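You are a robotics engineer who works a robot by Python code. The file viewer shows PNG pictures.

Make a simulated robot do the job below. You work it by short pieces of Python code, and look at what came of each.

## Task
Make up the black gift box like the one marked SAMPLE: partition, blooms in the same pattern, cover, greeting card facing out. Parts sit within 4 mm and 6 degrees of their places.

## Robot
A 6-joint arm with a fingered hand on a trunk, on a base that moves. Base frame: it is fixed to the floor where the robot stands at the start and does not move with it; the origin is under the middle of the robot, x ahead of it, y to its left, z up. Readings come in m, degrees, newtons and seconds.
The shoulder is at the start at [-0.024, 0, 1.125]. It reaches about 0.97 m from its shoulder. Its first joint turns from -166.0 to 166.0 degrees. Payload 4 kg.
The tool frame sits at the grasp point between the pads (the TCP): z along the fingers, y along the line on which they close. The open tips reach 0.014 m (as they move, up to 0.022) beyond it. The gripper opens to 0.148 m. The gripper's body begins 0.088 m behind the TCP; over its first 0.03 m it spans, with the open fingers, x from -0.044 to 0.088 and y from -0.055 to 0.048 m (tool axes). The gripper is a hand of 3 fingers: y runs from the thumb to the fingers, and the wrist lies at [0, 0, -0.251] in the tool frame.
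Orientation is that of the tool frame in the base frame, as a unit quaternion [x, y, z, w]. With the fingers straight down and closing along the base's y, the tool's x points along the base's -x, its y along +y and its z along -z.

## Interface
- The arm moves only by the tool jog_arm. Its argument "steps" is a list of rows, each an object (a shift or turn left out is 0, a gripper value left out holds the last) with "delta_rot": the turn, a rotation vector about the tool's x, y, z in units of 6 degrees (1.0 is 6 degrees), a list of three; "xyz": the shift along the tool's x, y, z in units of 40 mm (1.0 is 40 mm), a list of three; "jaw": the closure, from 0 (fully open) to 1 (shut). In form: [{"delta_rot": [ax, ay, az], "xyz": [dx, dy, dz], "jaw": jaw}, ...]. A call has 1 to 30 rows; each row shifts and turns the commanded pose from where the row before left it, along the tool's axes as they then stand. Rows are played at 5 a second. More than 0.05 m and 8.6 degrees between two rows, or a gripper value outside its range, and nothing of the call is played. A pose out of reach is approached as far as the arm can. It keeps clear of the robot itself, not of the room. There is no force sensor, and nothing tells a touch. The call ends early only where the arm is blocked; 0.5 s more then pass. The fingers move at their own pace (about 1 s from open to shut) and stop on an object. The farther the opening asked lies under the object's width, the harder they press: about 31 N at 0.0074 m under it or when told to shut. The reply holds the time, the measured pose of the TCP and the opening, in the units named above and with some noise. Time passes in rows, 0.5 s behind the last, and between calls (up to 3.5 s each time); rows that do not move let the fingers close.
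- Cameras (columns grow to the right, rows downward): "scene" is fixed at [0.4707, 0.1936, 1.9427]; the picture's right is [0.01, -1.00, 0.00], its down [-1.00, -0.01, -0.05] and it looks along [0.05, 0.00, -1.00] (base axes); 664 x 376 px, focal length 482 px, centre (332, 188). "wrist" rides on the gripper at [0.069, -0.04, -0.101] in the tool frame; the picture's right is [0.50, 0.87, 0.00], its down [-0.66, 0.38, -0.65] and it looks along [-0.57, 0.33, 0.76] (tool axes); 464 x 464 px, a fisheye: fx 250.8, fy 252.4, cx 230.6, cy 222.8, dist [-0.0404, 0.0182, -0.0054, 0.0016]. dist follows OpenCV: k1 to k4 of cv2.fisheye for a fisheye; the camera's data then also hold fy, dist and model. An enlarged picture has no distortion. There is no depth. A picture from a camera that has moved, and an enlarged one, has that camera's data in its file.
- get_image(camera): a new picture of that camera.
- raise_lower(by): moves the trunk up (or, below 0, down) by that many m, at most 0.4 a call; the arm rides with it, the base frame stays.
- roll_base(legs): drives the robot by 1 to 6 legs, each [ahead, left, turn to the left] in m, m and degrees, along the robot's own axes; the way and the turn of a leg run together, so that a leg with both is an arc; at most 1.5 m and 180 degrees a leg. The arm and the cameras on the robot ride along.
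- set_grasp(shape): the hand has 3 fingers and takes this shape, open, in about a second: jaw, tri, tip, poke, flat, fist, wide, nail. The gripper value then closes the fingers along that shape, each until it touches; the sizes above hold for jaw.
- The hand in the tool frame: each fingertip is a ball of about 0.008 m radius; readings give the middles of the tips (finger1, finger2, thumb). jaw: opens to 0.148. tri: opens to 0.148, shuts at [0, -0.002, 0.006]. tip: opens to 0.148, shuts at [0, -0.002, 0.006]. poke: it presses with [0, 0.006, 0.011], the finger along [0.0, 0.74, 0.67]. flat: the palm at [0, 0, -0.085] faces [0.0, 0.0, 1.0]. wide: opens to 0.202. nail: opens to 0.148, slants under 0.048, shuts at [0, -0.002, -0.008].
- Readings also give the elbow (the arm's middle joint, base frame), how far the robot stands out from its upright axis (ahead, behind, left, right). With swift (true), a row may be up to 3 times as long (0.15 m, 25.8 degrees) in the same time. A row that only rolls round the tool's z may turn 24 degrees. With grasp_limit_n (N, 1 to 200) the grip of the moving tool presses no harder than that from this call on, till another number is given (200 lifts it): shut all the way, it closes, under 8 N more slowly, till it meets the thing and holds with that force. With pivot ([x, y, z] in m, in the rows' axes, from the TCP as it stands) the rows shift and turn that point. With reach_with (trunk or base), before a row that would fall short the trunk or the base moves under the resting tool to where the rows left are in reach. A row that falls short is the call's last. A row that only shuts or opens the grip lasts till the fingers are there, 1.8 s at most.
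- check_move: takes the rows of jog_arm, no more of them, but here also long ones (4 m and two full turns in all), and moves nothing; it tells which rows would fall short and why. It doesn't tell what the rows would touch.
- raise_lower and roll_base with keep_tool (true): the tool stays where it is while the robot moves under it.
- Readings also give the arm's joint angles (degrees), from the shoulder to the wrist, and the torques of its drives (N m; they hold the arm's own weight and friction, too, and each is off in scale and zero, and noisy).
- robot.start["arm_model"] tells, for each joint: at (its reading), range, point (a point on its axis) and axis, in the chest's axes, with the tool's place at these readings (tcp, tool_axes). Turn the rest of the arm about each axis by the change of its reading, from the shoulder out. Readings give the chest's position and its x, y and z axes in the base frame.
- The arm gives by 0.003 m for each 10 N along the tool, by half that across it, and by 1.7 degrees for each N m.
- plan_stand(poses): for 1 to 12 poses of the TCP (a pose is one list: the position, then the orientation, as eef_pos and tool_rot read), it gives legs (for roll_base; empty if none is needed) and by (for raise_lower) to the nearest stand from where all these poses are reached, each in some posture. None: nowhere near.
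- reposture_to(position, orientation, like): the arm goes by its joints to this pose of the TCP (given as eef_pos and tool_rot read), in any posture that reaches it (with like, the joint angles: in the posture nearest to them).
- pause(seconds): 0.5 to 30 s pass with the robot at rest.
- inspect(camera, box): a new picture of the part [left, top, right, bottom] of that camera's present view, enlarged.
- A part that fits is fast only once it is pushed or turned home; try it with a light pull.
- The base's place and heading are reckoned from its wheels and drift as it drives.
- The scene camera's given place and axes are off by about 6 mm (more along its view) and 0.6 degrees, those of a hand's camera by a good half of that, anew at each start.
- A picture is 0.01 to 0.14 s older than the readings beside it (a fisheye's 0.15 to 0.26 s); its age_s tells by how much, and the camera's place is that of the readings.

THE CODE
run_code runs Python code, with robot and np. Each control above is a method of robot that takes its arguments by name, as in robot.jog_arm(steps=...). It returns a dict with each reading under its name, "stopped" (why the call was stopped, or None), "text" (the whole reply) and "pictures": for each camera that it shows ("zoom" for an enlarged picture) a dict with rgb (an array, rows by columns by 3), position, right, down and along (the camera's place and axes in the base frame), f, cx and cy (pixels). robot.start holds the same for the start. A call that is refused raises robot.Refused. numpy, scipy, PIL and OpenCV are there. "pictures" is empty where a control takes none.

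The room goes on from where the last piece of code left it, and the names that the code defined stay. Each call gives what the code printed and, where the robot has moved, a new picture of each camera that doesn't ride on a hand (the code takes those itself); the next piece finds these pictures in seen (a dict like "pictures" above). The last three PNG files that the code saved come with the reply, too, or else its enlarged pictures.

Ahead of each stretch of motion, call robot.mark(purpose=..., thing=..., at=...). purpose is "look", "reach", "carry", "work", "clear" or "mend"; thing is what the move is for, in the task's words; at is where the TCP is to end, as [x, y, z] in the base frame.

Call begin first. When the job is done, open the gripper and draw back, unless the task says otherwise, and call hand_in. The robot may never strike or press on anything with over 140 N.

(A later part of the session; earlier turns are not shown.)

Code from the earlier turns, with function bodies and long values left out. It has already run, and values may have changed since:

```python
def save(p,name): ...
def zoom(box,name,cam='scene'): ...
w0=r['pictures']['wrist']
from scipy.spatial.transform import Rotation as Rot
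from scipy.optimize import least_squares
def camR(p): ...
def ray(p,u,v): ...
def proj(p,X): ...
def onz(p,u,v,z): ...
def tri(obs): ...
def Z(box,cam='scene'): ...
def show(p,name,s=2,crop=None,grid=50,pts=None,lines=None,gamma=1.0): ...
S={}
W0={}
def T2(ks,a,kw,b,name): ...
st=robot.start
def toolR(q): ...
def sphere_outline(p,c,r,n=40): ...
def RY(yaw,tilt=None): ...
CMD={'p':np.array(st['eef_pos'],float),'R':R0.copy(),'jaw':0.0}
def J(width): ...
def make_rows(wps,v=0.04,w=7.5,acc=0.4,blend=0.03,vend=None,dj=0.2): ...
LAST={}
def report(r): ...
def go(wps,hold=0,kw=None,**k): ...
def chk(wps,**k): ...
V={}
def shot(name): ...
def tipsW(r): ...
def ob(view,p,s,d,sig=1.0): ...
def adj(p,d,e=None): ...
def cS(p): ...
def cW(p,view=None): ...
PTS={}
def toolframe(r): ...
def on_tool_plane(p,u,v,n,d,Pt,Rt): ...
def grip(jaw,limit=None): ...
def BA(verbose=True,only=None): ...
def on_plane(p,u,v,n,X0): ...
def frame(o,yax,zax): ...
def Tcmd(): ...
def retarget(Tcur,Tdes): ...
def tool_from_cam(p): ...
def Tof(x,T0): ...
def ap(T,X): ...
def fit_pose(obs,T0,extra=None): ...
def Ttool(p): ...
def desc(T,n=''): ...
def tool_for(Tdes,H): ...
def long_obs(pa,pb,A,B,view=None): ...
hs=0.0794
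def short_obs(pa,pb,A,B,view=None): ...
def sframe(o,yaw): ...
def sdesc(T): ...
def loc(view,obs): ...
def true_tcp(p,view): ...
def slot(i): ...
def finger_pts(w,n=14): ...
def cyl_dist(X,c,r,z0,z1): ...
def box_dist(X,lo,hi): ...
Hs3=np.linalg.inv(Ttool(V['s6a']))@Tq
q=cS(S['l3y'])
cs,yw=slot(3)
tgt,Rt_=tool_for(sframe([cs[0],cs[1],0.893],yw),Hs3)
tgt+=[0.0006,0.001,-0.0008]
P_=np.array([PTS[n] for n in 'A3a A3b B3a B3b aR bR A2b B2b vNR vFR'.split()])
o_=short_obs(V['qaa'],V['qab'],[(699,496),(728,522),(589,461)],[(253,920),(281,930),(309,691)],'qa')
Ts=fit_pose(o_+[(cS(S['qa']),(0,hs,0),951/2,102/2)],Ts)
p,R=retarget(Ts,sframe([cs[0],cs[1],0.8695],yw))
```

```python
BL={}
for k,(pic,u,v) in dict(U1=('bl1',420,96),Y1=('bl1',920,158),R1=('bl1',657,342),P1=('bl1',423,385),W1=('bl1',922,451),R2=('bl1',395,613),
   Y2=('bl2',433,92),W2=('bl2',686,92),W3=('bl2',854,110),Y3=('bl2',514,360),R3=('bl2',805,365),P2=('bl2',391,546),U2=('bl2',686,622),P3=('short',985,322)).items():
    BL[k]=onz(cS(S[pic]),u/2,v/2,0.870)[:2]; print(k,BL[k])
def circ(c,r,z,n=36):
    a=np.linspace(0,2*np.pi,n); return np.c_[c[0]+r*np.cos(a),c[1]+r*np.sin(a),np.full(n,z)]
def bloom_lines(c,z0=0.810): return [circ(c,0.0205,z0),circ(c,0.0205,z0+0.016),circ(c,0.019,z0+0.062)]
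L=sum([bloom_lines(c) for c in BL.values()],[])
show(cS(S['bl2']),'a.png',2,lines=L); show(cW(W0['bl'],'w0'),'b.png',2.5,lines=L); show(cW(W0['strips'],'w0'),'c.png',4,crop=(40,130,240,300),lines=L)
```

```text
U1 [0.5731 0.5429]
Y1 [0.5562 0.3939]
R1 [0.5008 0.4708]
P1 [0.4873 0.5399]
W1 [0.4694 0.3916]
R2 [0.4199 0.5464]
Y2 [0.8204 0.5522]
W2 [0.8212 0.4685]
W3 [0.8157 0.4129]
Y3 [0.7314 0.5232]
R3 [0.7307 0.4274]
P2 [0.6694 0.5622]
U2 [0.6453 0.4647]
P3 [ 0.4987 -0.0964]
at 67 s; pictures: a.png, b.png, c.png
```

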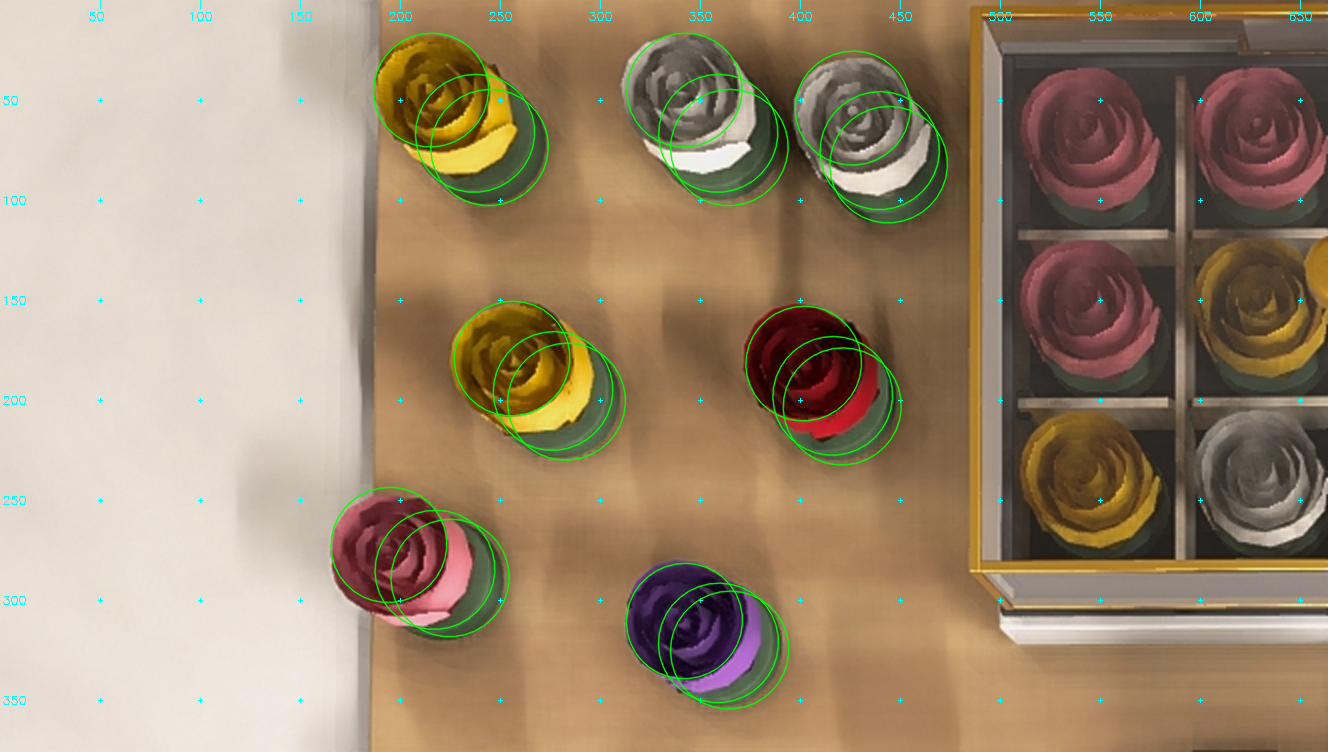

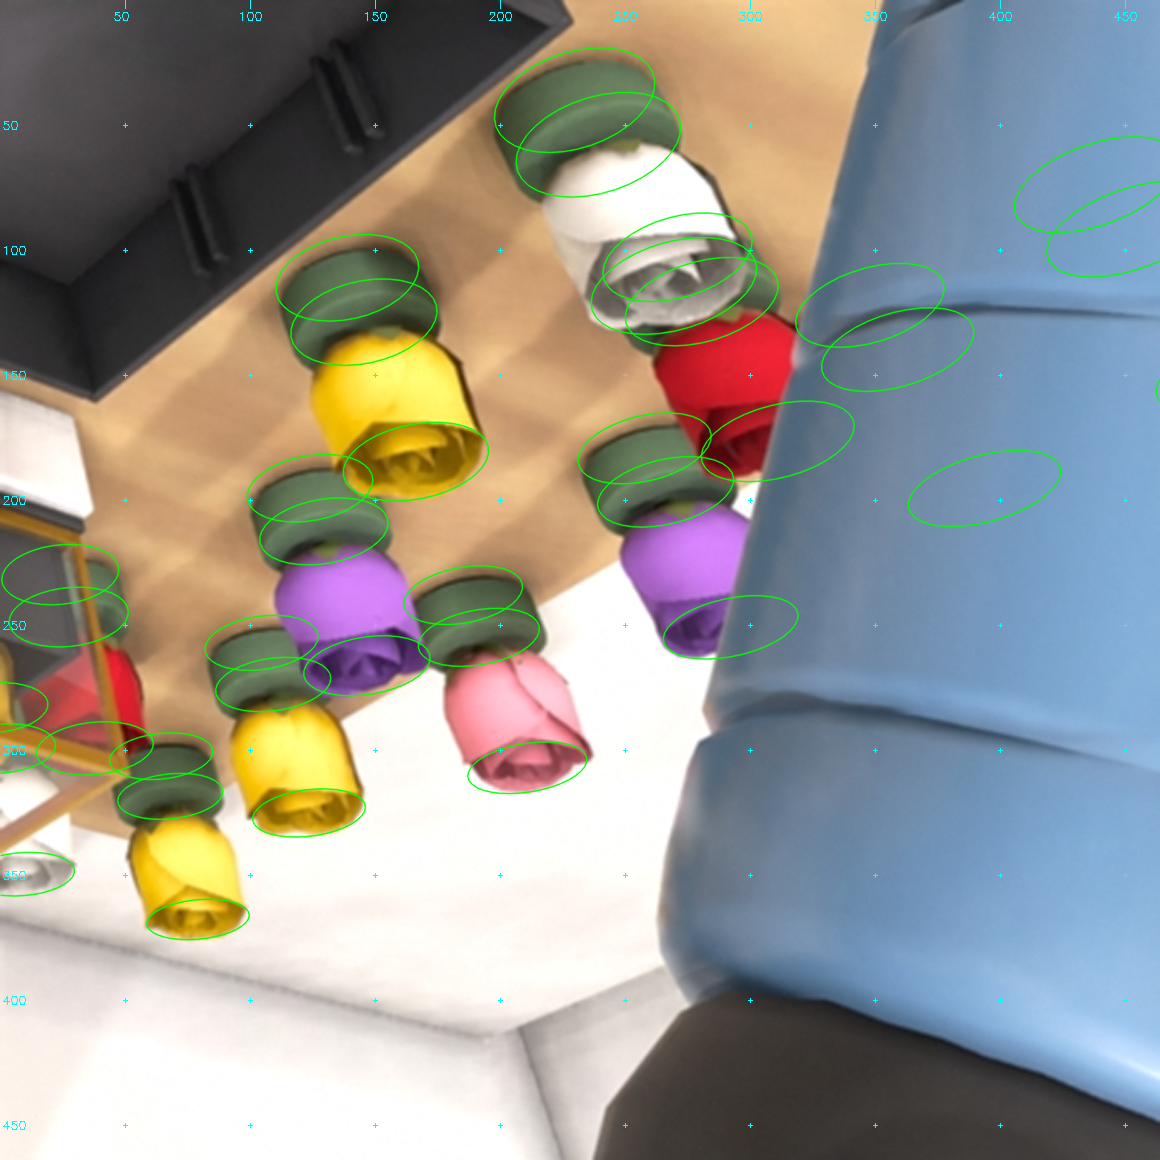

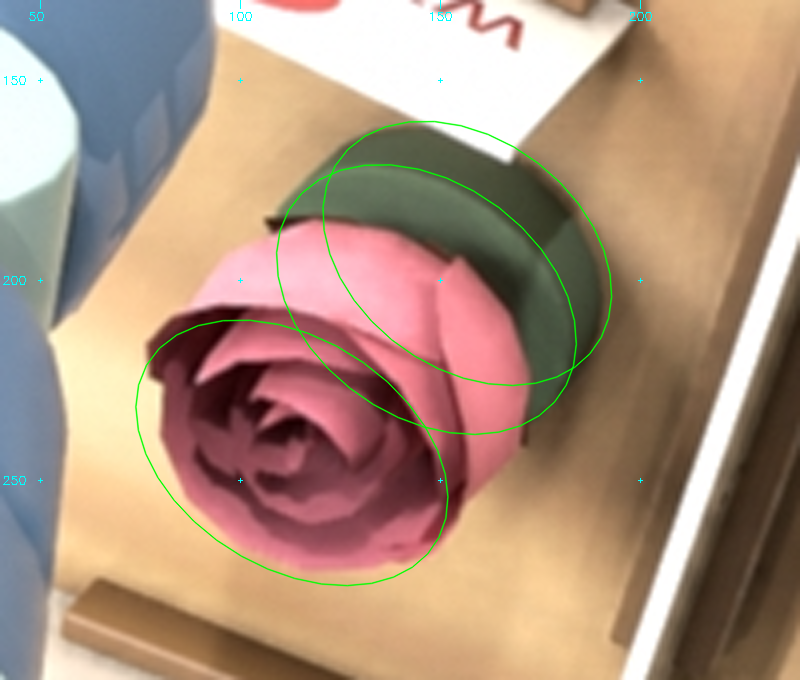

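```python
for k in BL:
    if k!='P3': BL[k]=BL[k]+(BL[k]-np.array([0.47,0.19]))*0.0018
q=cS(S['bl2'])
print('sample corners',[onz(q,u/2,v/2,z) for u,v,z in ((971,8,0.91),(971,572,0.91),(1000,628,0.83),(1018,643,0.811))])
print('sample top NR',tri([(cS(S['cover']),267/2,641/2),(cW(V['h1c'],'h1'),1160/2.5,455/2.5)]))
q=cS(S['cover']); print('knob',[onz(q,662/2,350/2,z) for z in (0.905,0.915)])
def quat(R): return Rot.from_matrix(R).as_quat().tolist()
poses=[[0.821,0.553,0.866]+quat(RY(60)),[0.821,0.553,0.94]+quat(RY(60)),[0.816,0.413,0.866]+quat(RY(0)),[0.42,0.547,0.866]+quat(RY(60)),[0.457,0.29,0.87]+quat(RY(60)),[0.457,0.29,0.94]+quat(RY(60)),[0.457,0.18,0.94]+quat(RY(60)),[0.758,0.0,0.905]+quat(RY(60)),[0.758,0.0,0.98]+quat(RY(60))]
print(robot.plan_stand(poses=poses)['text'])
print(robot.plan_stand(poses=poses[:7])['text'])
print(LAST['text'])
```

```text
sample corners [array([0.8362, 0.3681, 0.91  ]), array([0.6557, 0.3648, 0.91  ]), array([0.6508, 0.3681, 0.83  ]), array([0.6486, 0.3648, 0.811 ])]
sample top NR (array([0.6576, 0.1297, 0.9202]), [0.0001, 0.0001])
knob [array([ 0.7591, -0.0016,  0.905 ]), array([0.7563, 0.0002, 0.915 ])]
legs: None
by: None
legs: None
by: None
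t: 67.4
eef_pos: [0.5161, 0.1495, 0.8514]
tool_rot: [1.0, 0.003, -0.006, -0.005]
gripper_width: 0.0007
shape: jaw
fingertips: [[0.0054, 0.0043, 0.0049], [-0.0054, 0.0038, 0.0047], [-0.0001, -0.0091, 0.0062]]
joint angles: [-15.2, 41.9, 0.0, 90.0, -1.9, 41.2, 106.1]
joint torques: [-0.08, -21.68, 0.86, -5.52, -0.05, -0.06, -0.09]
elbow: [0.2753, 0.072, 1.3435]
joints allow a turn about the tool's z of: [60.0, -270.0]
trunk travel left (down, up): [-0.275, 0.042]
robot x, y, heading: [0.0015, 0.0001, -0.1]
stands out: [0.612, 0.278, 0.345, 0.26]
chest position: [-0.054, 0.0005, 1.1284]
chest axes: [[0.9912, 0.0, -0.1323], [0.0, 1.0, 0.0], [0.1323, 0.0, 0.9912]]
at 67 s; pictures: scene
```

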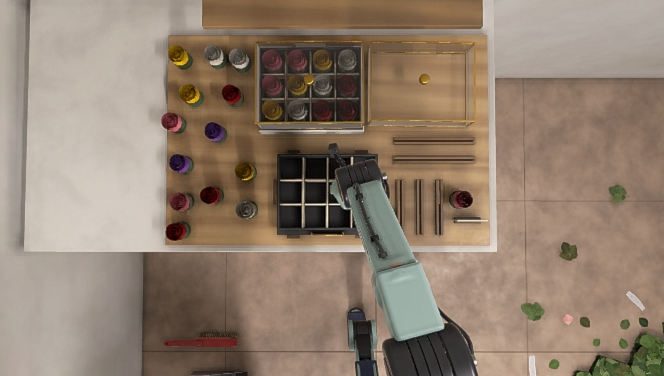

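```python
for i,p in enumerate(poses): print(i,p[:3],robot.plan_stand(poses=[p])['text'].replace('\n',' '))
AM=st['arm_model']; AT=np.array(AM['at']); RNG=np.array(AM['range']); JI=[0,1,3,4,5,6]
def fk(qd):
    T=np.eye(4)
    for i in JI:
        a=np.array(AM['axis'][i]); a/=np.linalg.norm(a); pt=np.array(AM['point'][i]); R=Rot.from_rotvec(a*np.radians(qd[i]-AT[i])).as_matrix()
        M=np.eye(4); M[:3,:3]=R; M[:3,3]=pt-R@pt; T=T@M
    E=np.eye(4); E[:3,:3]=np.array(AM['tool_axes']).T; E[:3,3]=AM['tcp']; return T@E
def chestT(r):
    T=np.eye(4); T[:3,:3]=np.array(r['chest axes']).T; T[:3,3]=r['chest position']; return T
print((chestT(LAST)@fk(LAST['joint angles']))[:3,3],LAST['eef_pos'])
C0=chestT(st)
def ik(p,R,C,q0=None):
    q0=np.array(q0 if q0 is not None else [0,40,0,80,0,50,0.]); Ti=np.linalg.inv(C)
    def res(x):
        q=q0.copy(); q[JI]=x; T=C@fk(q); return np.r_[(T[:3,3]-p)*1000,np.degrees(Rot.from_matrix(T[:3,:3]@R.T).as_rotvec())*5]
    lo=RNG[JI,0].copy(); hi=RNG[JI,1].copy(); lo[-1]=-400; hi[-1]=400
    s=least_squares(res,np.clip(q0[JI],lo+1,hi-1),bounds=(lo,hi),max_nfev=60); q=q0.copy(); q[JI]=s.x; return q,np.linalg.norm(s.fun)
def stand(x,y,h=0):
    B=np.eye(4); B[:3,:3]=Rot.from_euler('z',h,degrees=True).as_matrix(); B[:3,3]=[x,y,0]; return B@C0
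for d in (0.25,0.28,0.31,0.34,0.6,0.65,0.68,0.7):
    for z in (0.866,0.94):
        q,e=ik(np.array([d,0,z]),RY(90),C0); print(d,z,np.round(q,0),round(e,1))
```

```text
0 [0.821, 0.553, 0.866] legs: None by: None
1 [0.821, 0.553, 0.94] legs: None by: None
2 [0.816, 0.413, 0.866] legs: None by: None
3 [0.42, 0.547, 0.866] legs: [[0.075, 0.15, 0.0]] by: 0.0
4 [0.457, 0.29, 0.87] legs: [] by: 0.0
5 [0.457, 0.29, 0.94] legs: [] by: 0.0
6 [0.457, 0.18, 0.94] legs: [] by: 0.0
7 [0.758, 0.0, 0.905] legs: [[0.525, -0.45, 0.0]] by: 0.0
8 [0.758, 0.0, 0.98] legs: [[0.525, -0.45, 0.0]] by: 0.0
[0.5164 0.1502 0.8525] [0.5161, 0.1495, 0.8514]
0.25 0.866 [  0.  17.   0. 147.   0.   9.  -0.] 3.8
0.25 0.94 [  0.   2.   0. 147.   0.  24.  -0.] 0.0
0.28 0.866 [  0.  18.   0. 143.   0.  12.  -0.] 0.0
0.28 0.94 [  0.   5.   0. 142.   0.  26.  -0.] 0.0
0.31 0.866 [  0.  20.   0. 137.   0.  15.  -0.] 0.0
0.31 0.94 [  0.   8.   0. 136.   0.  28.  -0.] 0.0
0.34 0.866 [  0.  22.   0. 132.   0.  18.  -0.] 0.0
0.34 0.94 [  0.  11.   0. 131.   0.  31.  -0.] 0.0
0.6 0.866 [ 0. 48.  0. 73.  0. 51. -0.] 0.0
0.6 0.94 [ 0. 42.  0. 72.  0. 58. -0.] 0.0
0.65 0.866 [ 0. 57.  0. 55.  0. 60. -0.] 0.0
0.65 0.94 [ 0. 51.  0. 54.  0. 67. -0.] 0.0
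0.68 0.866 [ 0. 64.  0. 39.  0. 69. -0.] 0.0
0.68 0.94 [ 0. 59.  0. 37.  0. 76. -0.] 0.0
0.7 0.866 [ 0. 75.  0. 16.  0. 81. -0.] 0.0
0.7 0.94 [ 0. 72.  0. 12.  0. 89. -0.] 1.8
at 67 s; pictures: scene
```

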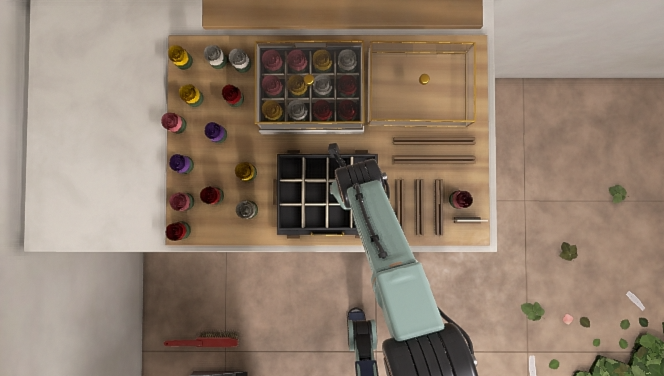

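```python
for X in (0.70,0.72,0.74,0.76,0.78,0.80):
    print(X,robot.plan_stand(poses=[[X,0.45,0.866]+quat(RY(90))])['text'].replace('\n',' '))
for tl in (8,15,25,35):
    print('tilt',tl,robot.plan_stand(poses=[[0.821,0.553,0.866]+quat(RY(90,[0,-tl,0]))])['text'].replace('\n',' '))
w=shot('body'); show(w,'a.png',2.5)
show(cW(V['s1']),'b.png',4,crop=(0,180,260,440),gamma=0.7)
show(dict(st['pictures']['scene']),'c.png',3,crop=(100,230,560,376),gamma=0.7)
```

```text
0.7 legs: [[0.075, 0.3, 0.0]] by: 0.0
0.72 legs: [[0.075, 0.3, 0.0]] by: 0.0
0.74 legs: [[0.075, 0.3, 0.0], [0.0, 0.0, -90.0]] by: 0.0
0.76 legs: None by: None
0.78 legs: None by: None
0.8 legs: None by: None
tilt 8 legs: None by: None
tilt 15 legs: None by: None
tilt 25 legs: [[0.075, 0.3, 0.0], [0.0, 0.0, -90.0]] by: 0.0
tilt 35 legs: [[0.075, 0.3, 0.0]] by: 0.0
at 67 s; pictures: scene, a.png, b.png, c.png
```

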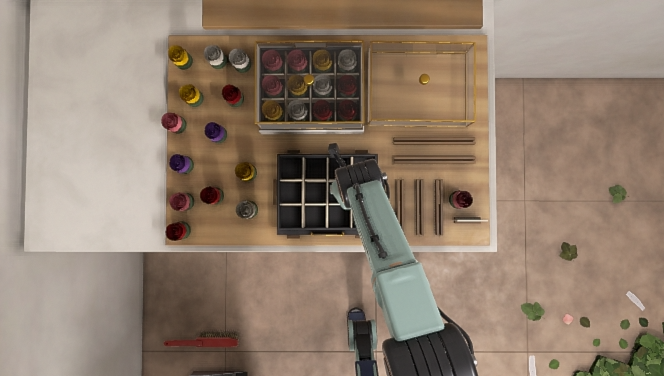

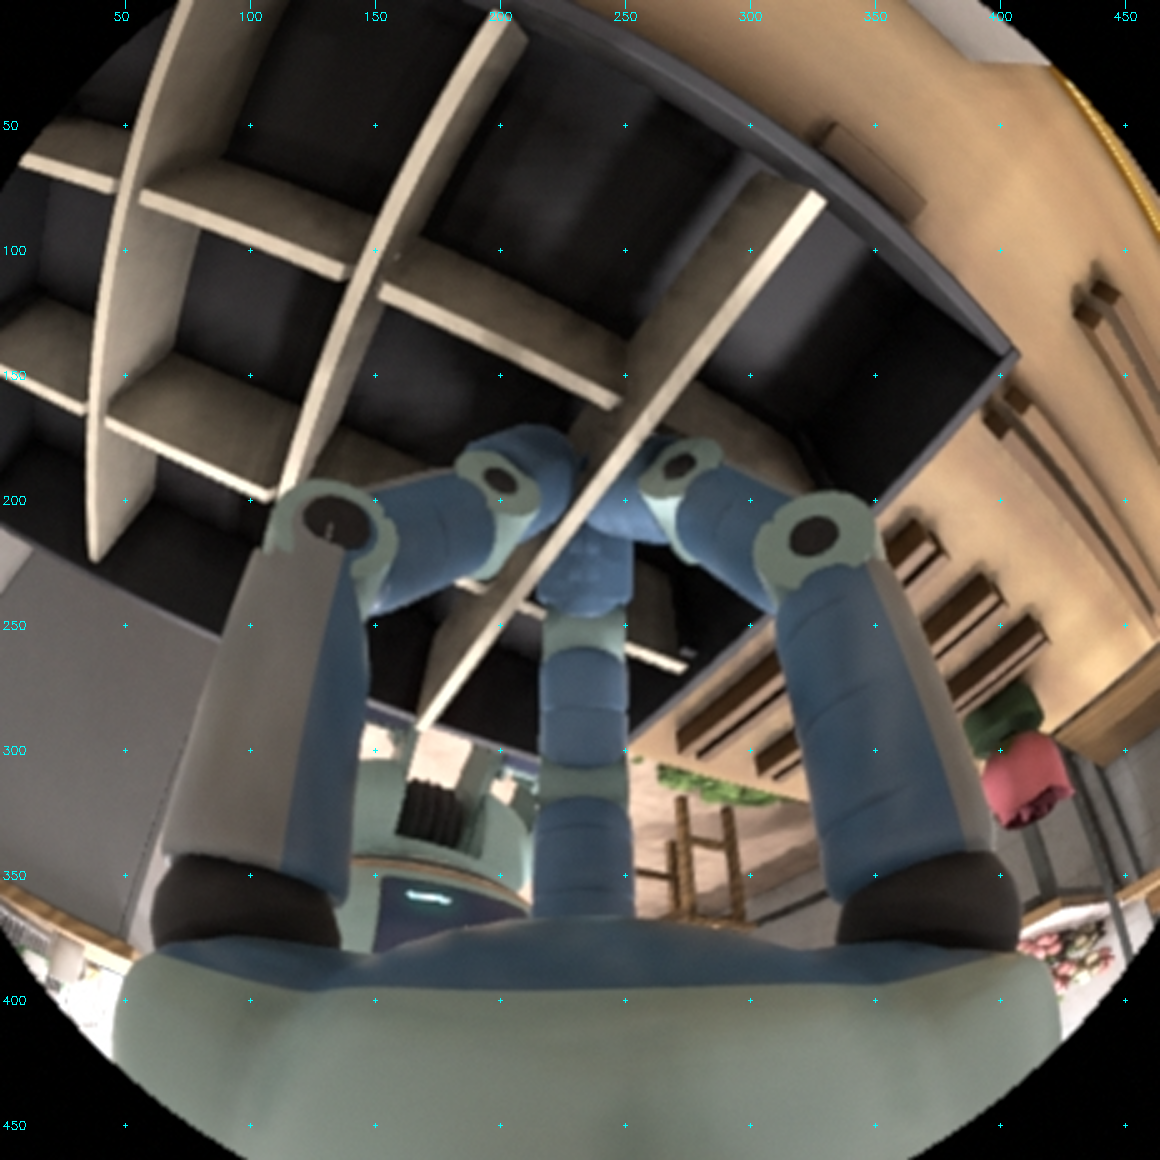

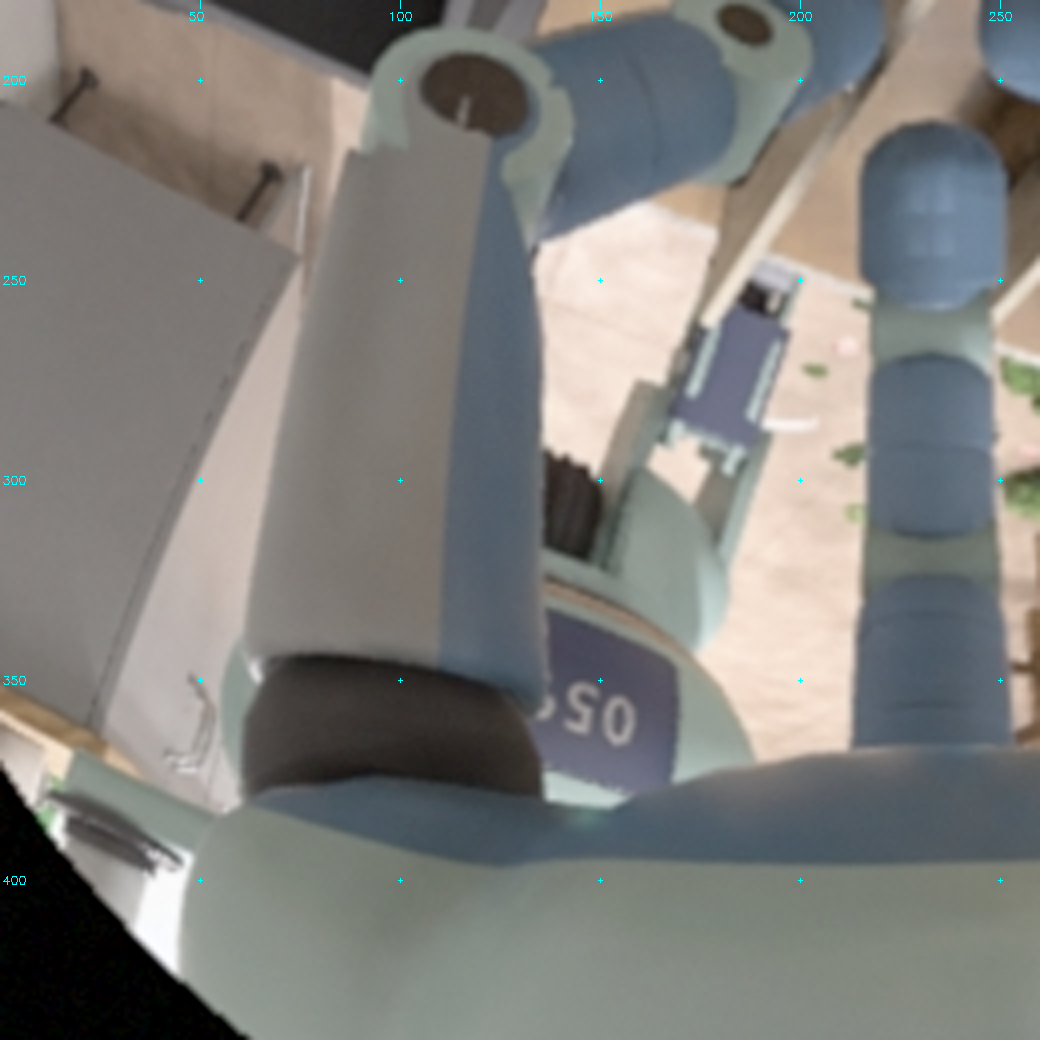

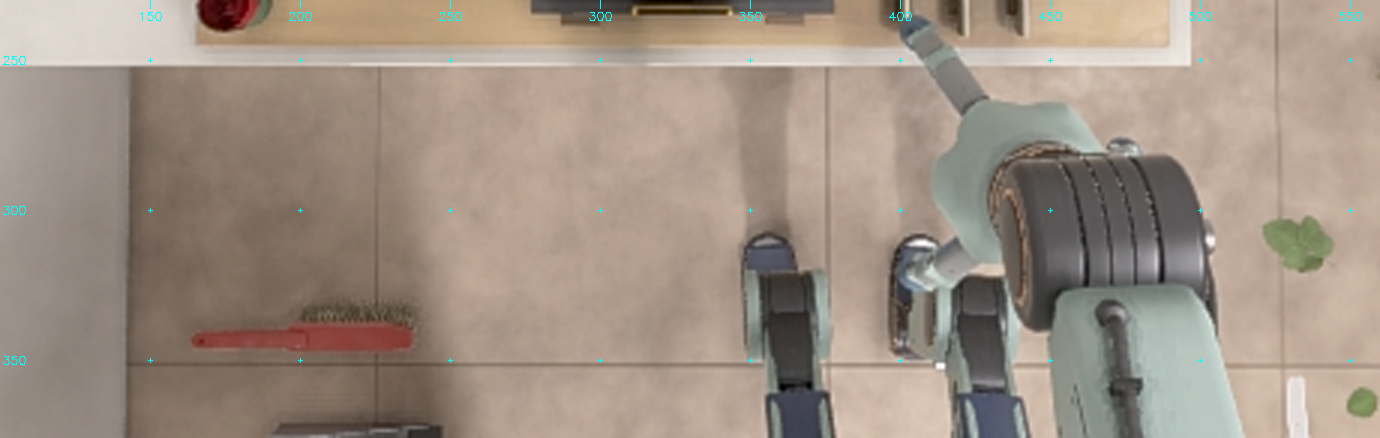

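```python
print(onz(cS(st['pictures']['scene']),362,320,0.47),onz(cS(st['pictures']['scene']),356,307,0.03),onz(cS(st['pictures']['scene']),300,251,0.80),onz(cS(st['pictures']['scene']),238,342,0.02),onz(cS(st['pictures']['scene']),143,300,0.0))
def boxl(lo,hi):
    x0,y0,z0=lo;x1,y1,z1=hi
    return [[(x0,y0,z),(x1,y0,z),(x1,y1,z),(x0,y1,z),(x0,y0,z)] for z in (z0,z1)]+[[(x,y,z0),(x,y,z1)] for x in (x0,x1) for y in (y0,y1)]
L=boxl((-0.278,-0.26,0.0),(0.14,0.345,1.0))
show(cW(V['s1']),'a.png',2.5,lines=L,gamma=0.7)
show(cW(V['body']),'b.png',2.5,lines=L,gamma=0.7)
show(cW(w0),'c.png',3,crop=(60,0,460,230),gamma=0.7)
```

```text
[0.1399 0.1046 0.47  ] [0.0902 0.1027 0.03  ] [0.374  0.2714 0.8   ] [-0.0541  0.5657  0.02  ] [0.1013 0.9533 0.    ]
at 67 s; pictures: a.png, b.png, c.png
```

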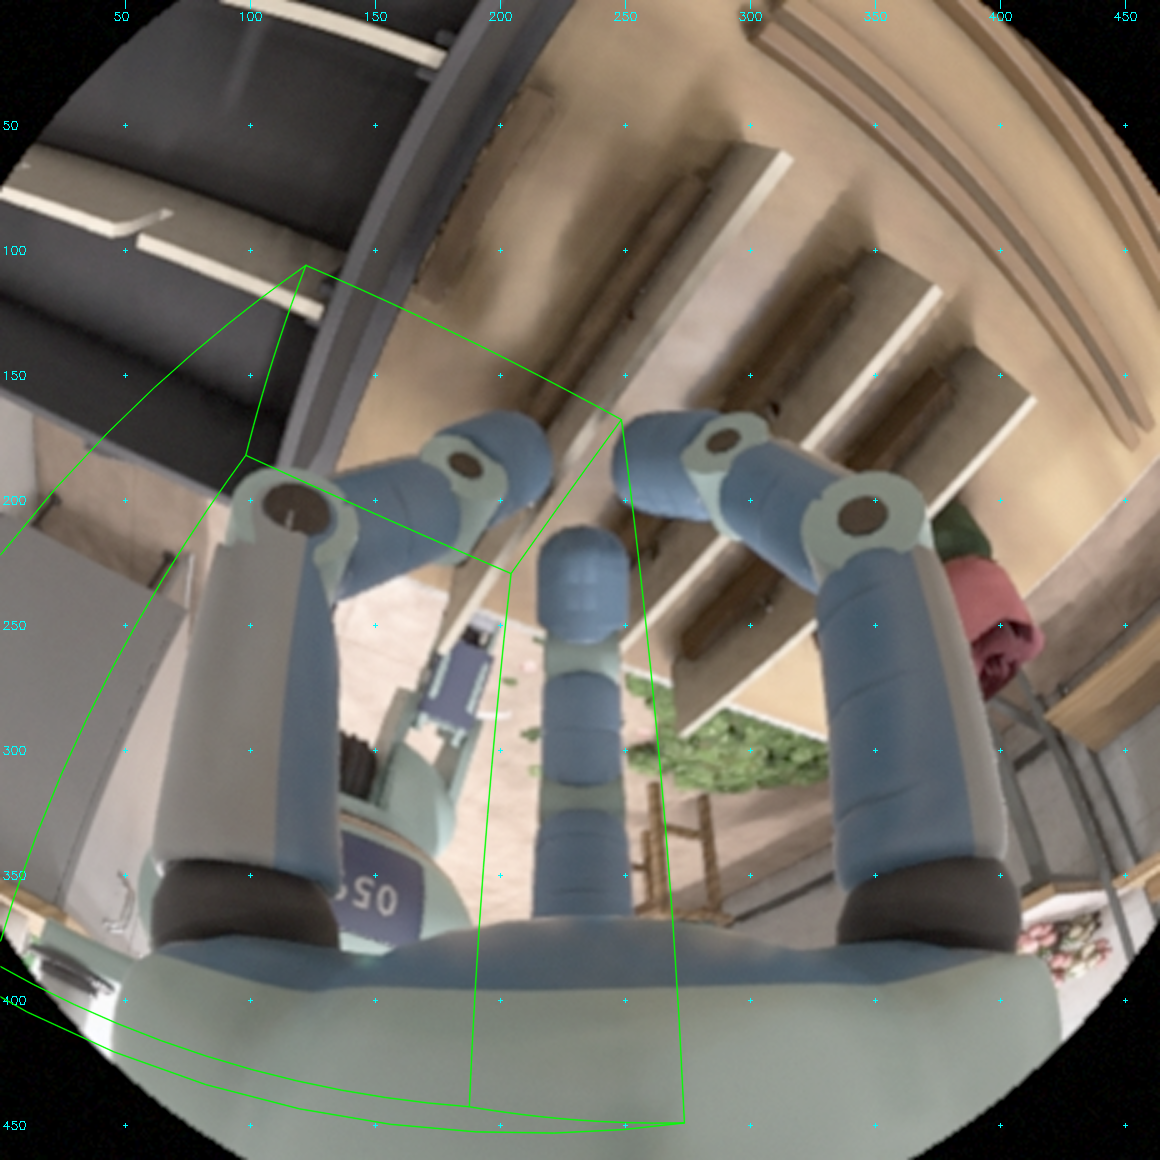

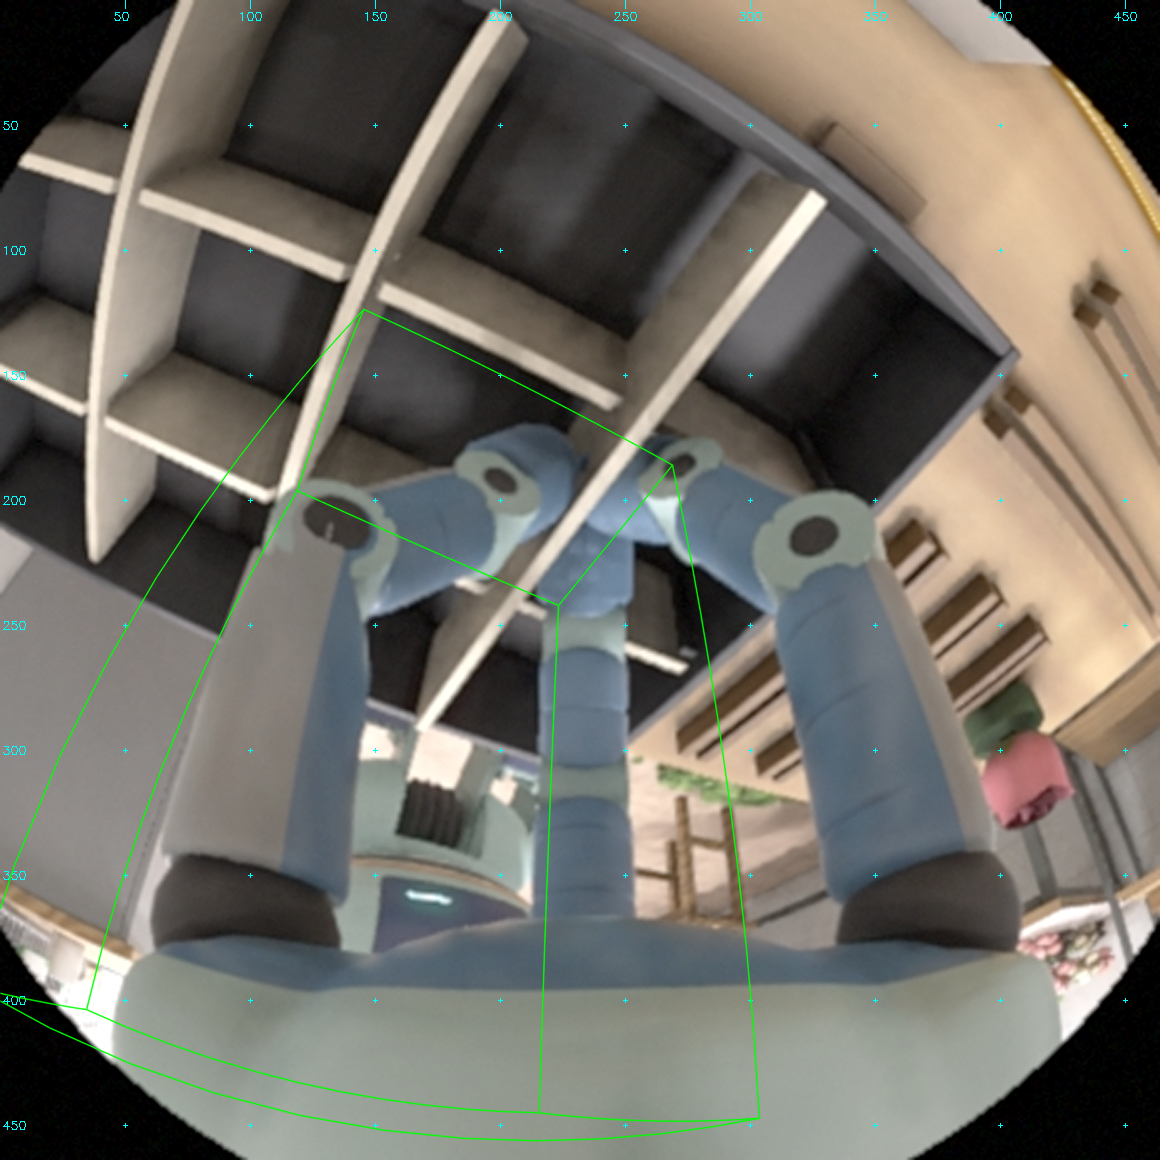

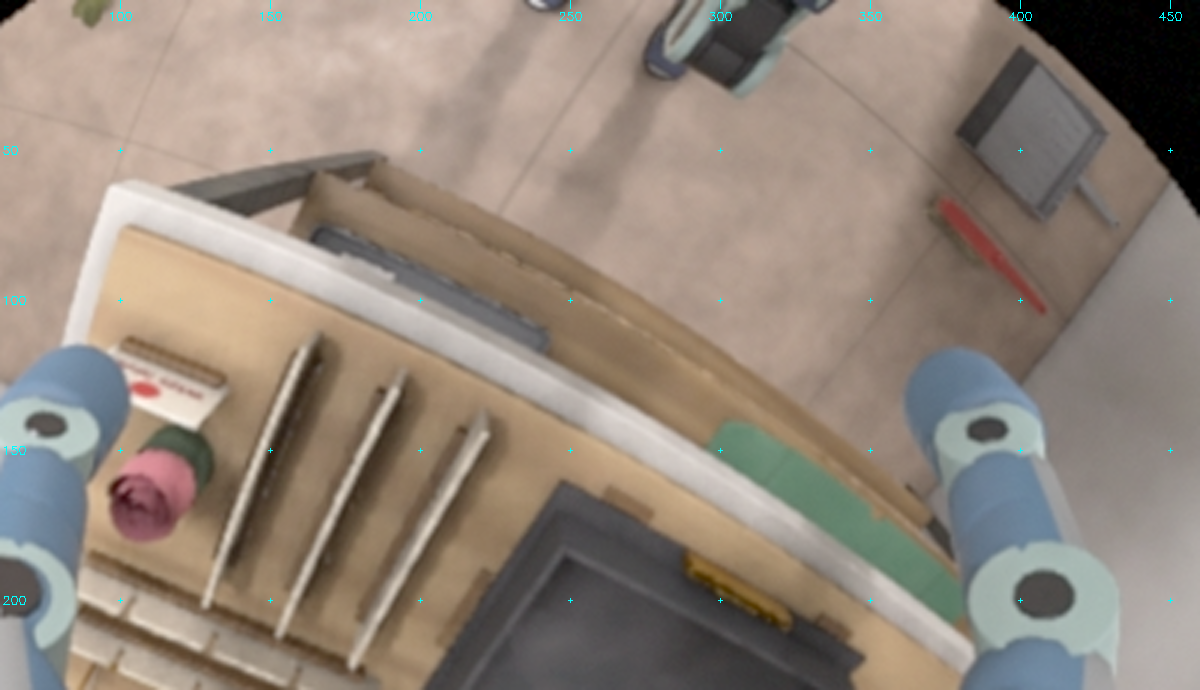

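```python
S['top']=Z([150,0,520,90]); show(S['top'],'a.png',2,gamma=0.8)
show(cW(V['h1']),'b.png',5,crop=(290,170,464,400),gamma=0.9)
show(cW(V['p1']),'c.png',4,crop=(200,170,464,420),gamma=0.9)
```

```text
at 67 s; pictures: a.png, b.png, c.png
```

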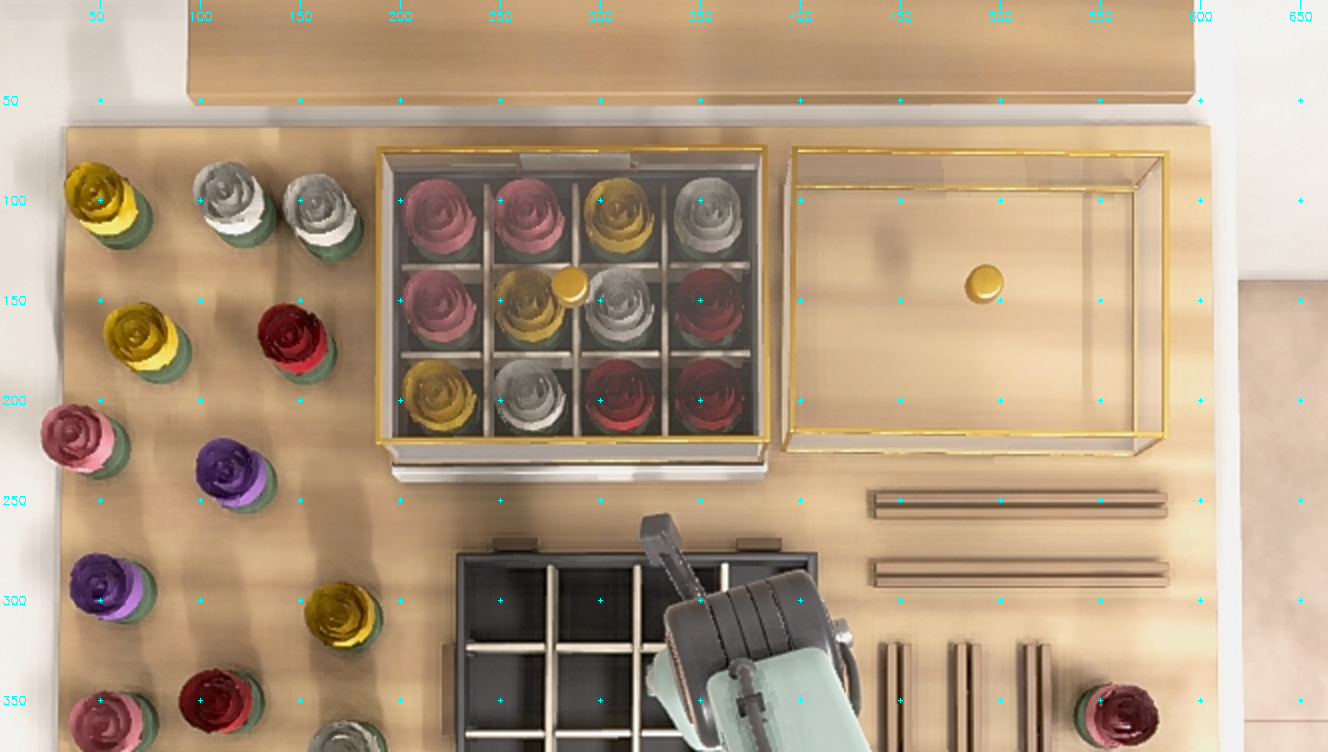

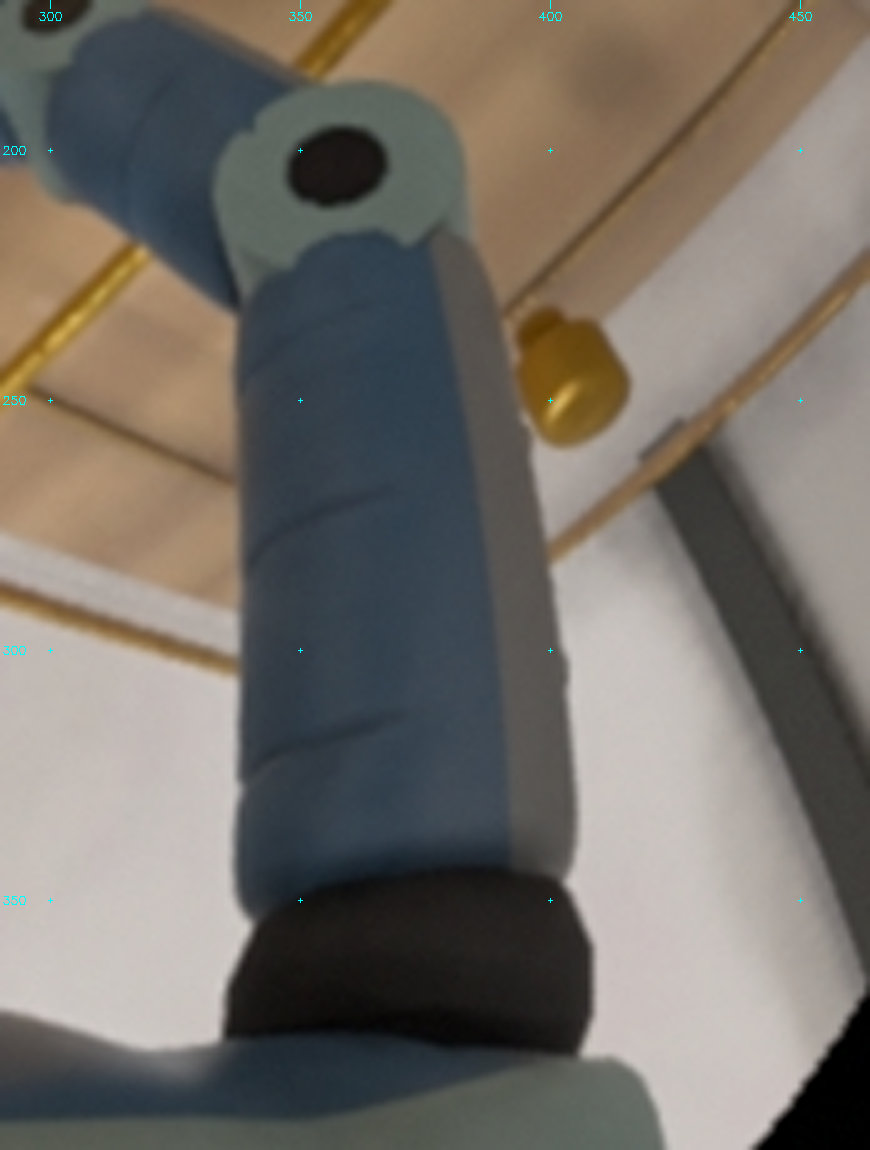

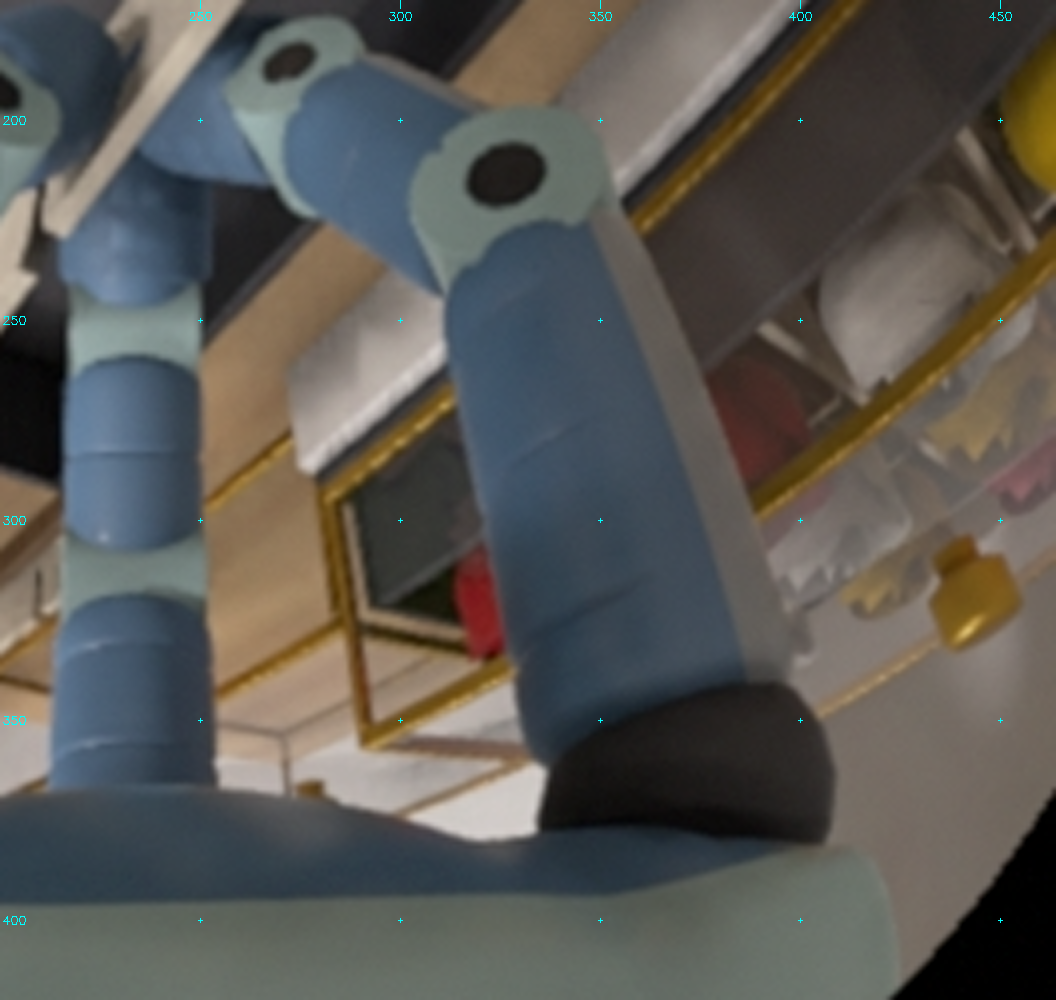

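```python
print('post foot',onz(cW(V['h1'],'h1'),425,258,0.80))
q=cS(S['top'])
for z in (1.0,1.1,1.2,1.3,1.4,1.5):
    a=onz(q,187/2,93/2,z); b=onz(q,1195/2,93/2,z); print(z,a,b)
L=[[onz(q,187/2,93/2,z),onz(q,1195/2,93/2,z)] for z in (0.9,1.0,1.1,1.2,1.3)]
show(cW(w0),'a.png',2.5,lines=L); show(cW(V['h1']),'b.png',2,lines=L)
```

```text
post foot [ 1.0078 -0.0238  0.8   ]
1.0 [0.8344 0.4582 1.    ] [ 0.8395 -0.0989  1.    ]
1.1 [0.7961 0.4298 1.1   ] [ 0.8007 -0.0681  1.1   ]
1.2 [0.7579 0.4014 1.2   ] [ 0.7619 -0.0374  1.2   ]
1.3 [0.7196 0.373  1.3   ] [ 0.7231 -0.0066  1.3   ]
1.4 [0.6814 0.3447 1.4   ] [0.6843 0.0242 1.4   ]
1.5 [0.6431 0.3163 1.5   ] [0.6455 0.055  1.5   ]
at 67 s; pictures: a.png, b.png
```

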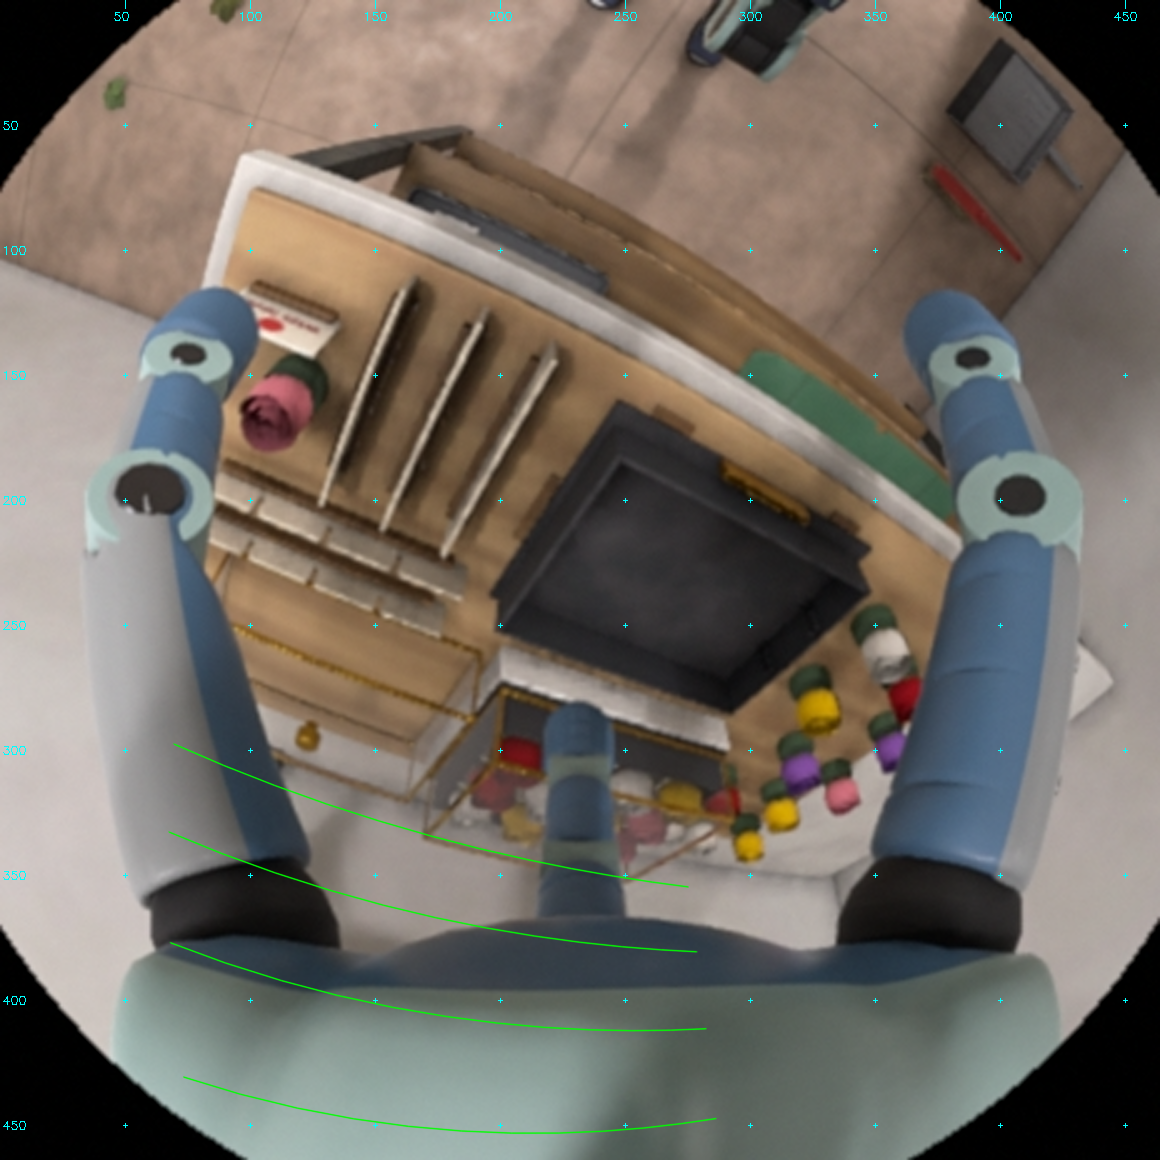

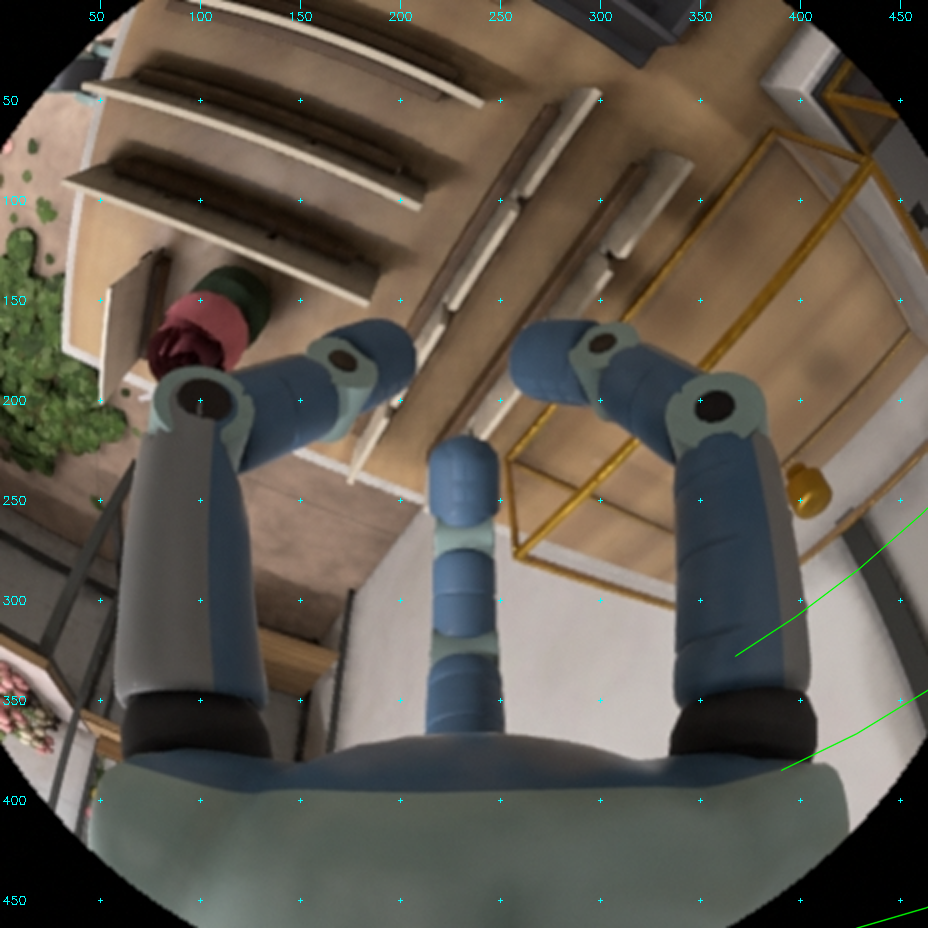

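```python
robot.mark(purpose='clear',thing='short partition strip',at=[0.516,0.15,0.89])
r=grip(J(0.008))
ZG=0.8645
pg=np.r_[BL['P3'],ZG]; Rg=RY(150)
robot.mark(purpose='reach',thing='pink bloom',at=pg.tolist())
p0=CMD['p'].copy(); BIAS=np.array([0.001,0.0008,-0.0006])
r=go([(p0+[0,0,0.014],),(p0+[0,-0.005,0.05],None,J(0.02)),(pg+[0,0.01,0.055],Rg,J(0.056)),(pg+BIAS+[0,0,0.022],)],v=0.04,w=8,blend=0.02,acc=0.3,hold=2)
print(r['fingertips'])
V['b1']=Z([150,110,320,290],'wrist'); show(cW(V['b1']),'a.png',2,lines=bloom_lines(BL['P3'],0.811))
S['l4']=Z([268,148,388,240]); show(S['l4'],'b.png',2,gamma=0.7)
```

```text
t 68.3 pos [0.516  0.1494 0.8515] err mm [-1.9 -1.5 -1. ] rot err [-0.24  0.26 -0.32] w 0.0087 stop None
[[0.0075, 0.0063, 0.0048], [-0.0097, 0.0063, 0.0043], [-0.0008, -0.0132, 0.0056]]
t 71.0 pos [ 0.4958 -0.097   0.887 ] err mm [-3.9 -1.4  1.1] rot err [ 0.05  0.25 -0.34] w 0.0552 stop None
[[0.0312, 0.0182, 0.0055], [-0.0309, 0.0179, 0.0057], [0.0007, -0.0361, 0.0061]]
at 71 s; pictures: scene, a.png, b.png
```

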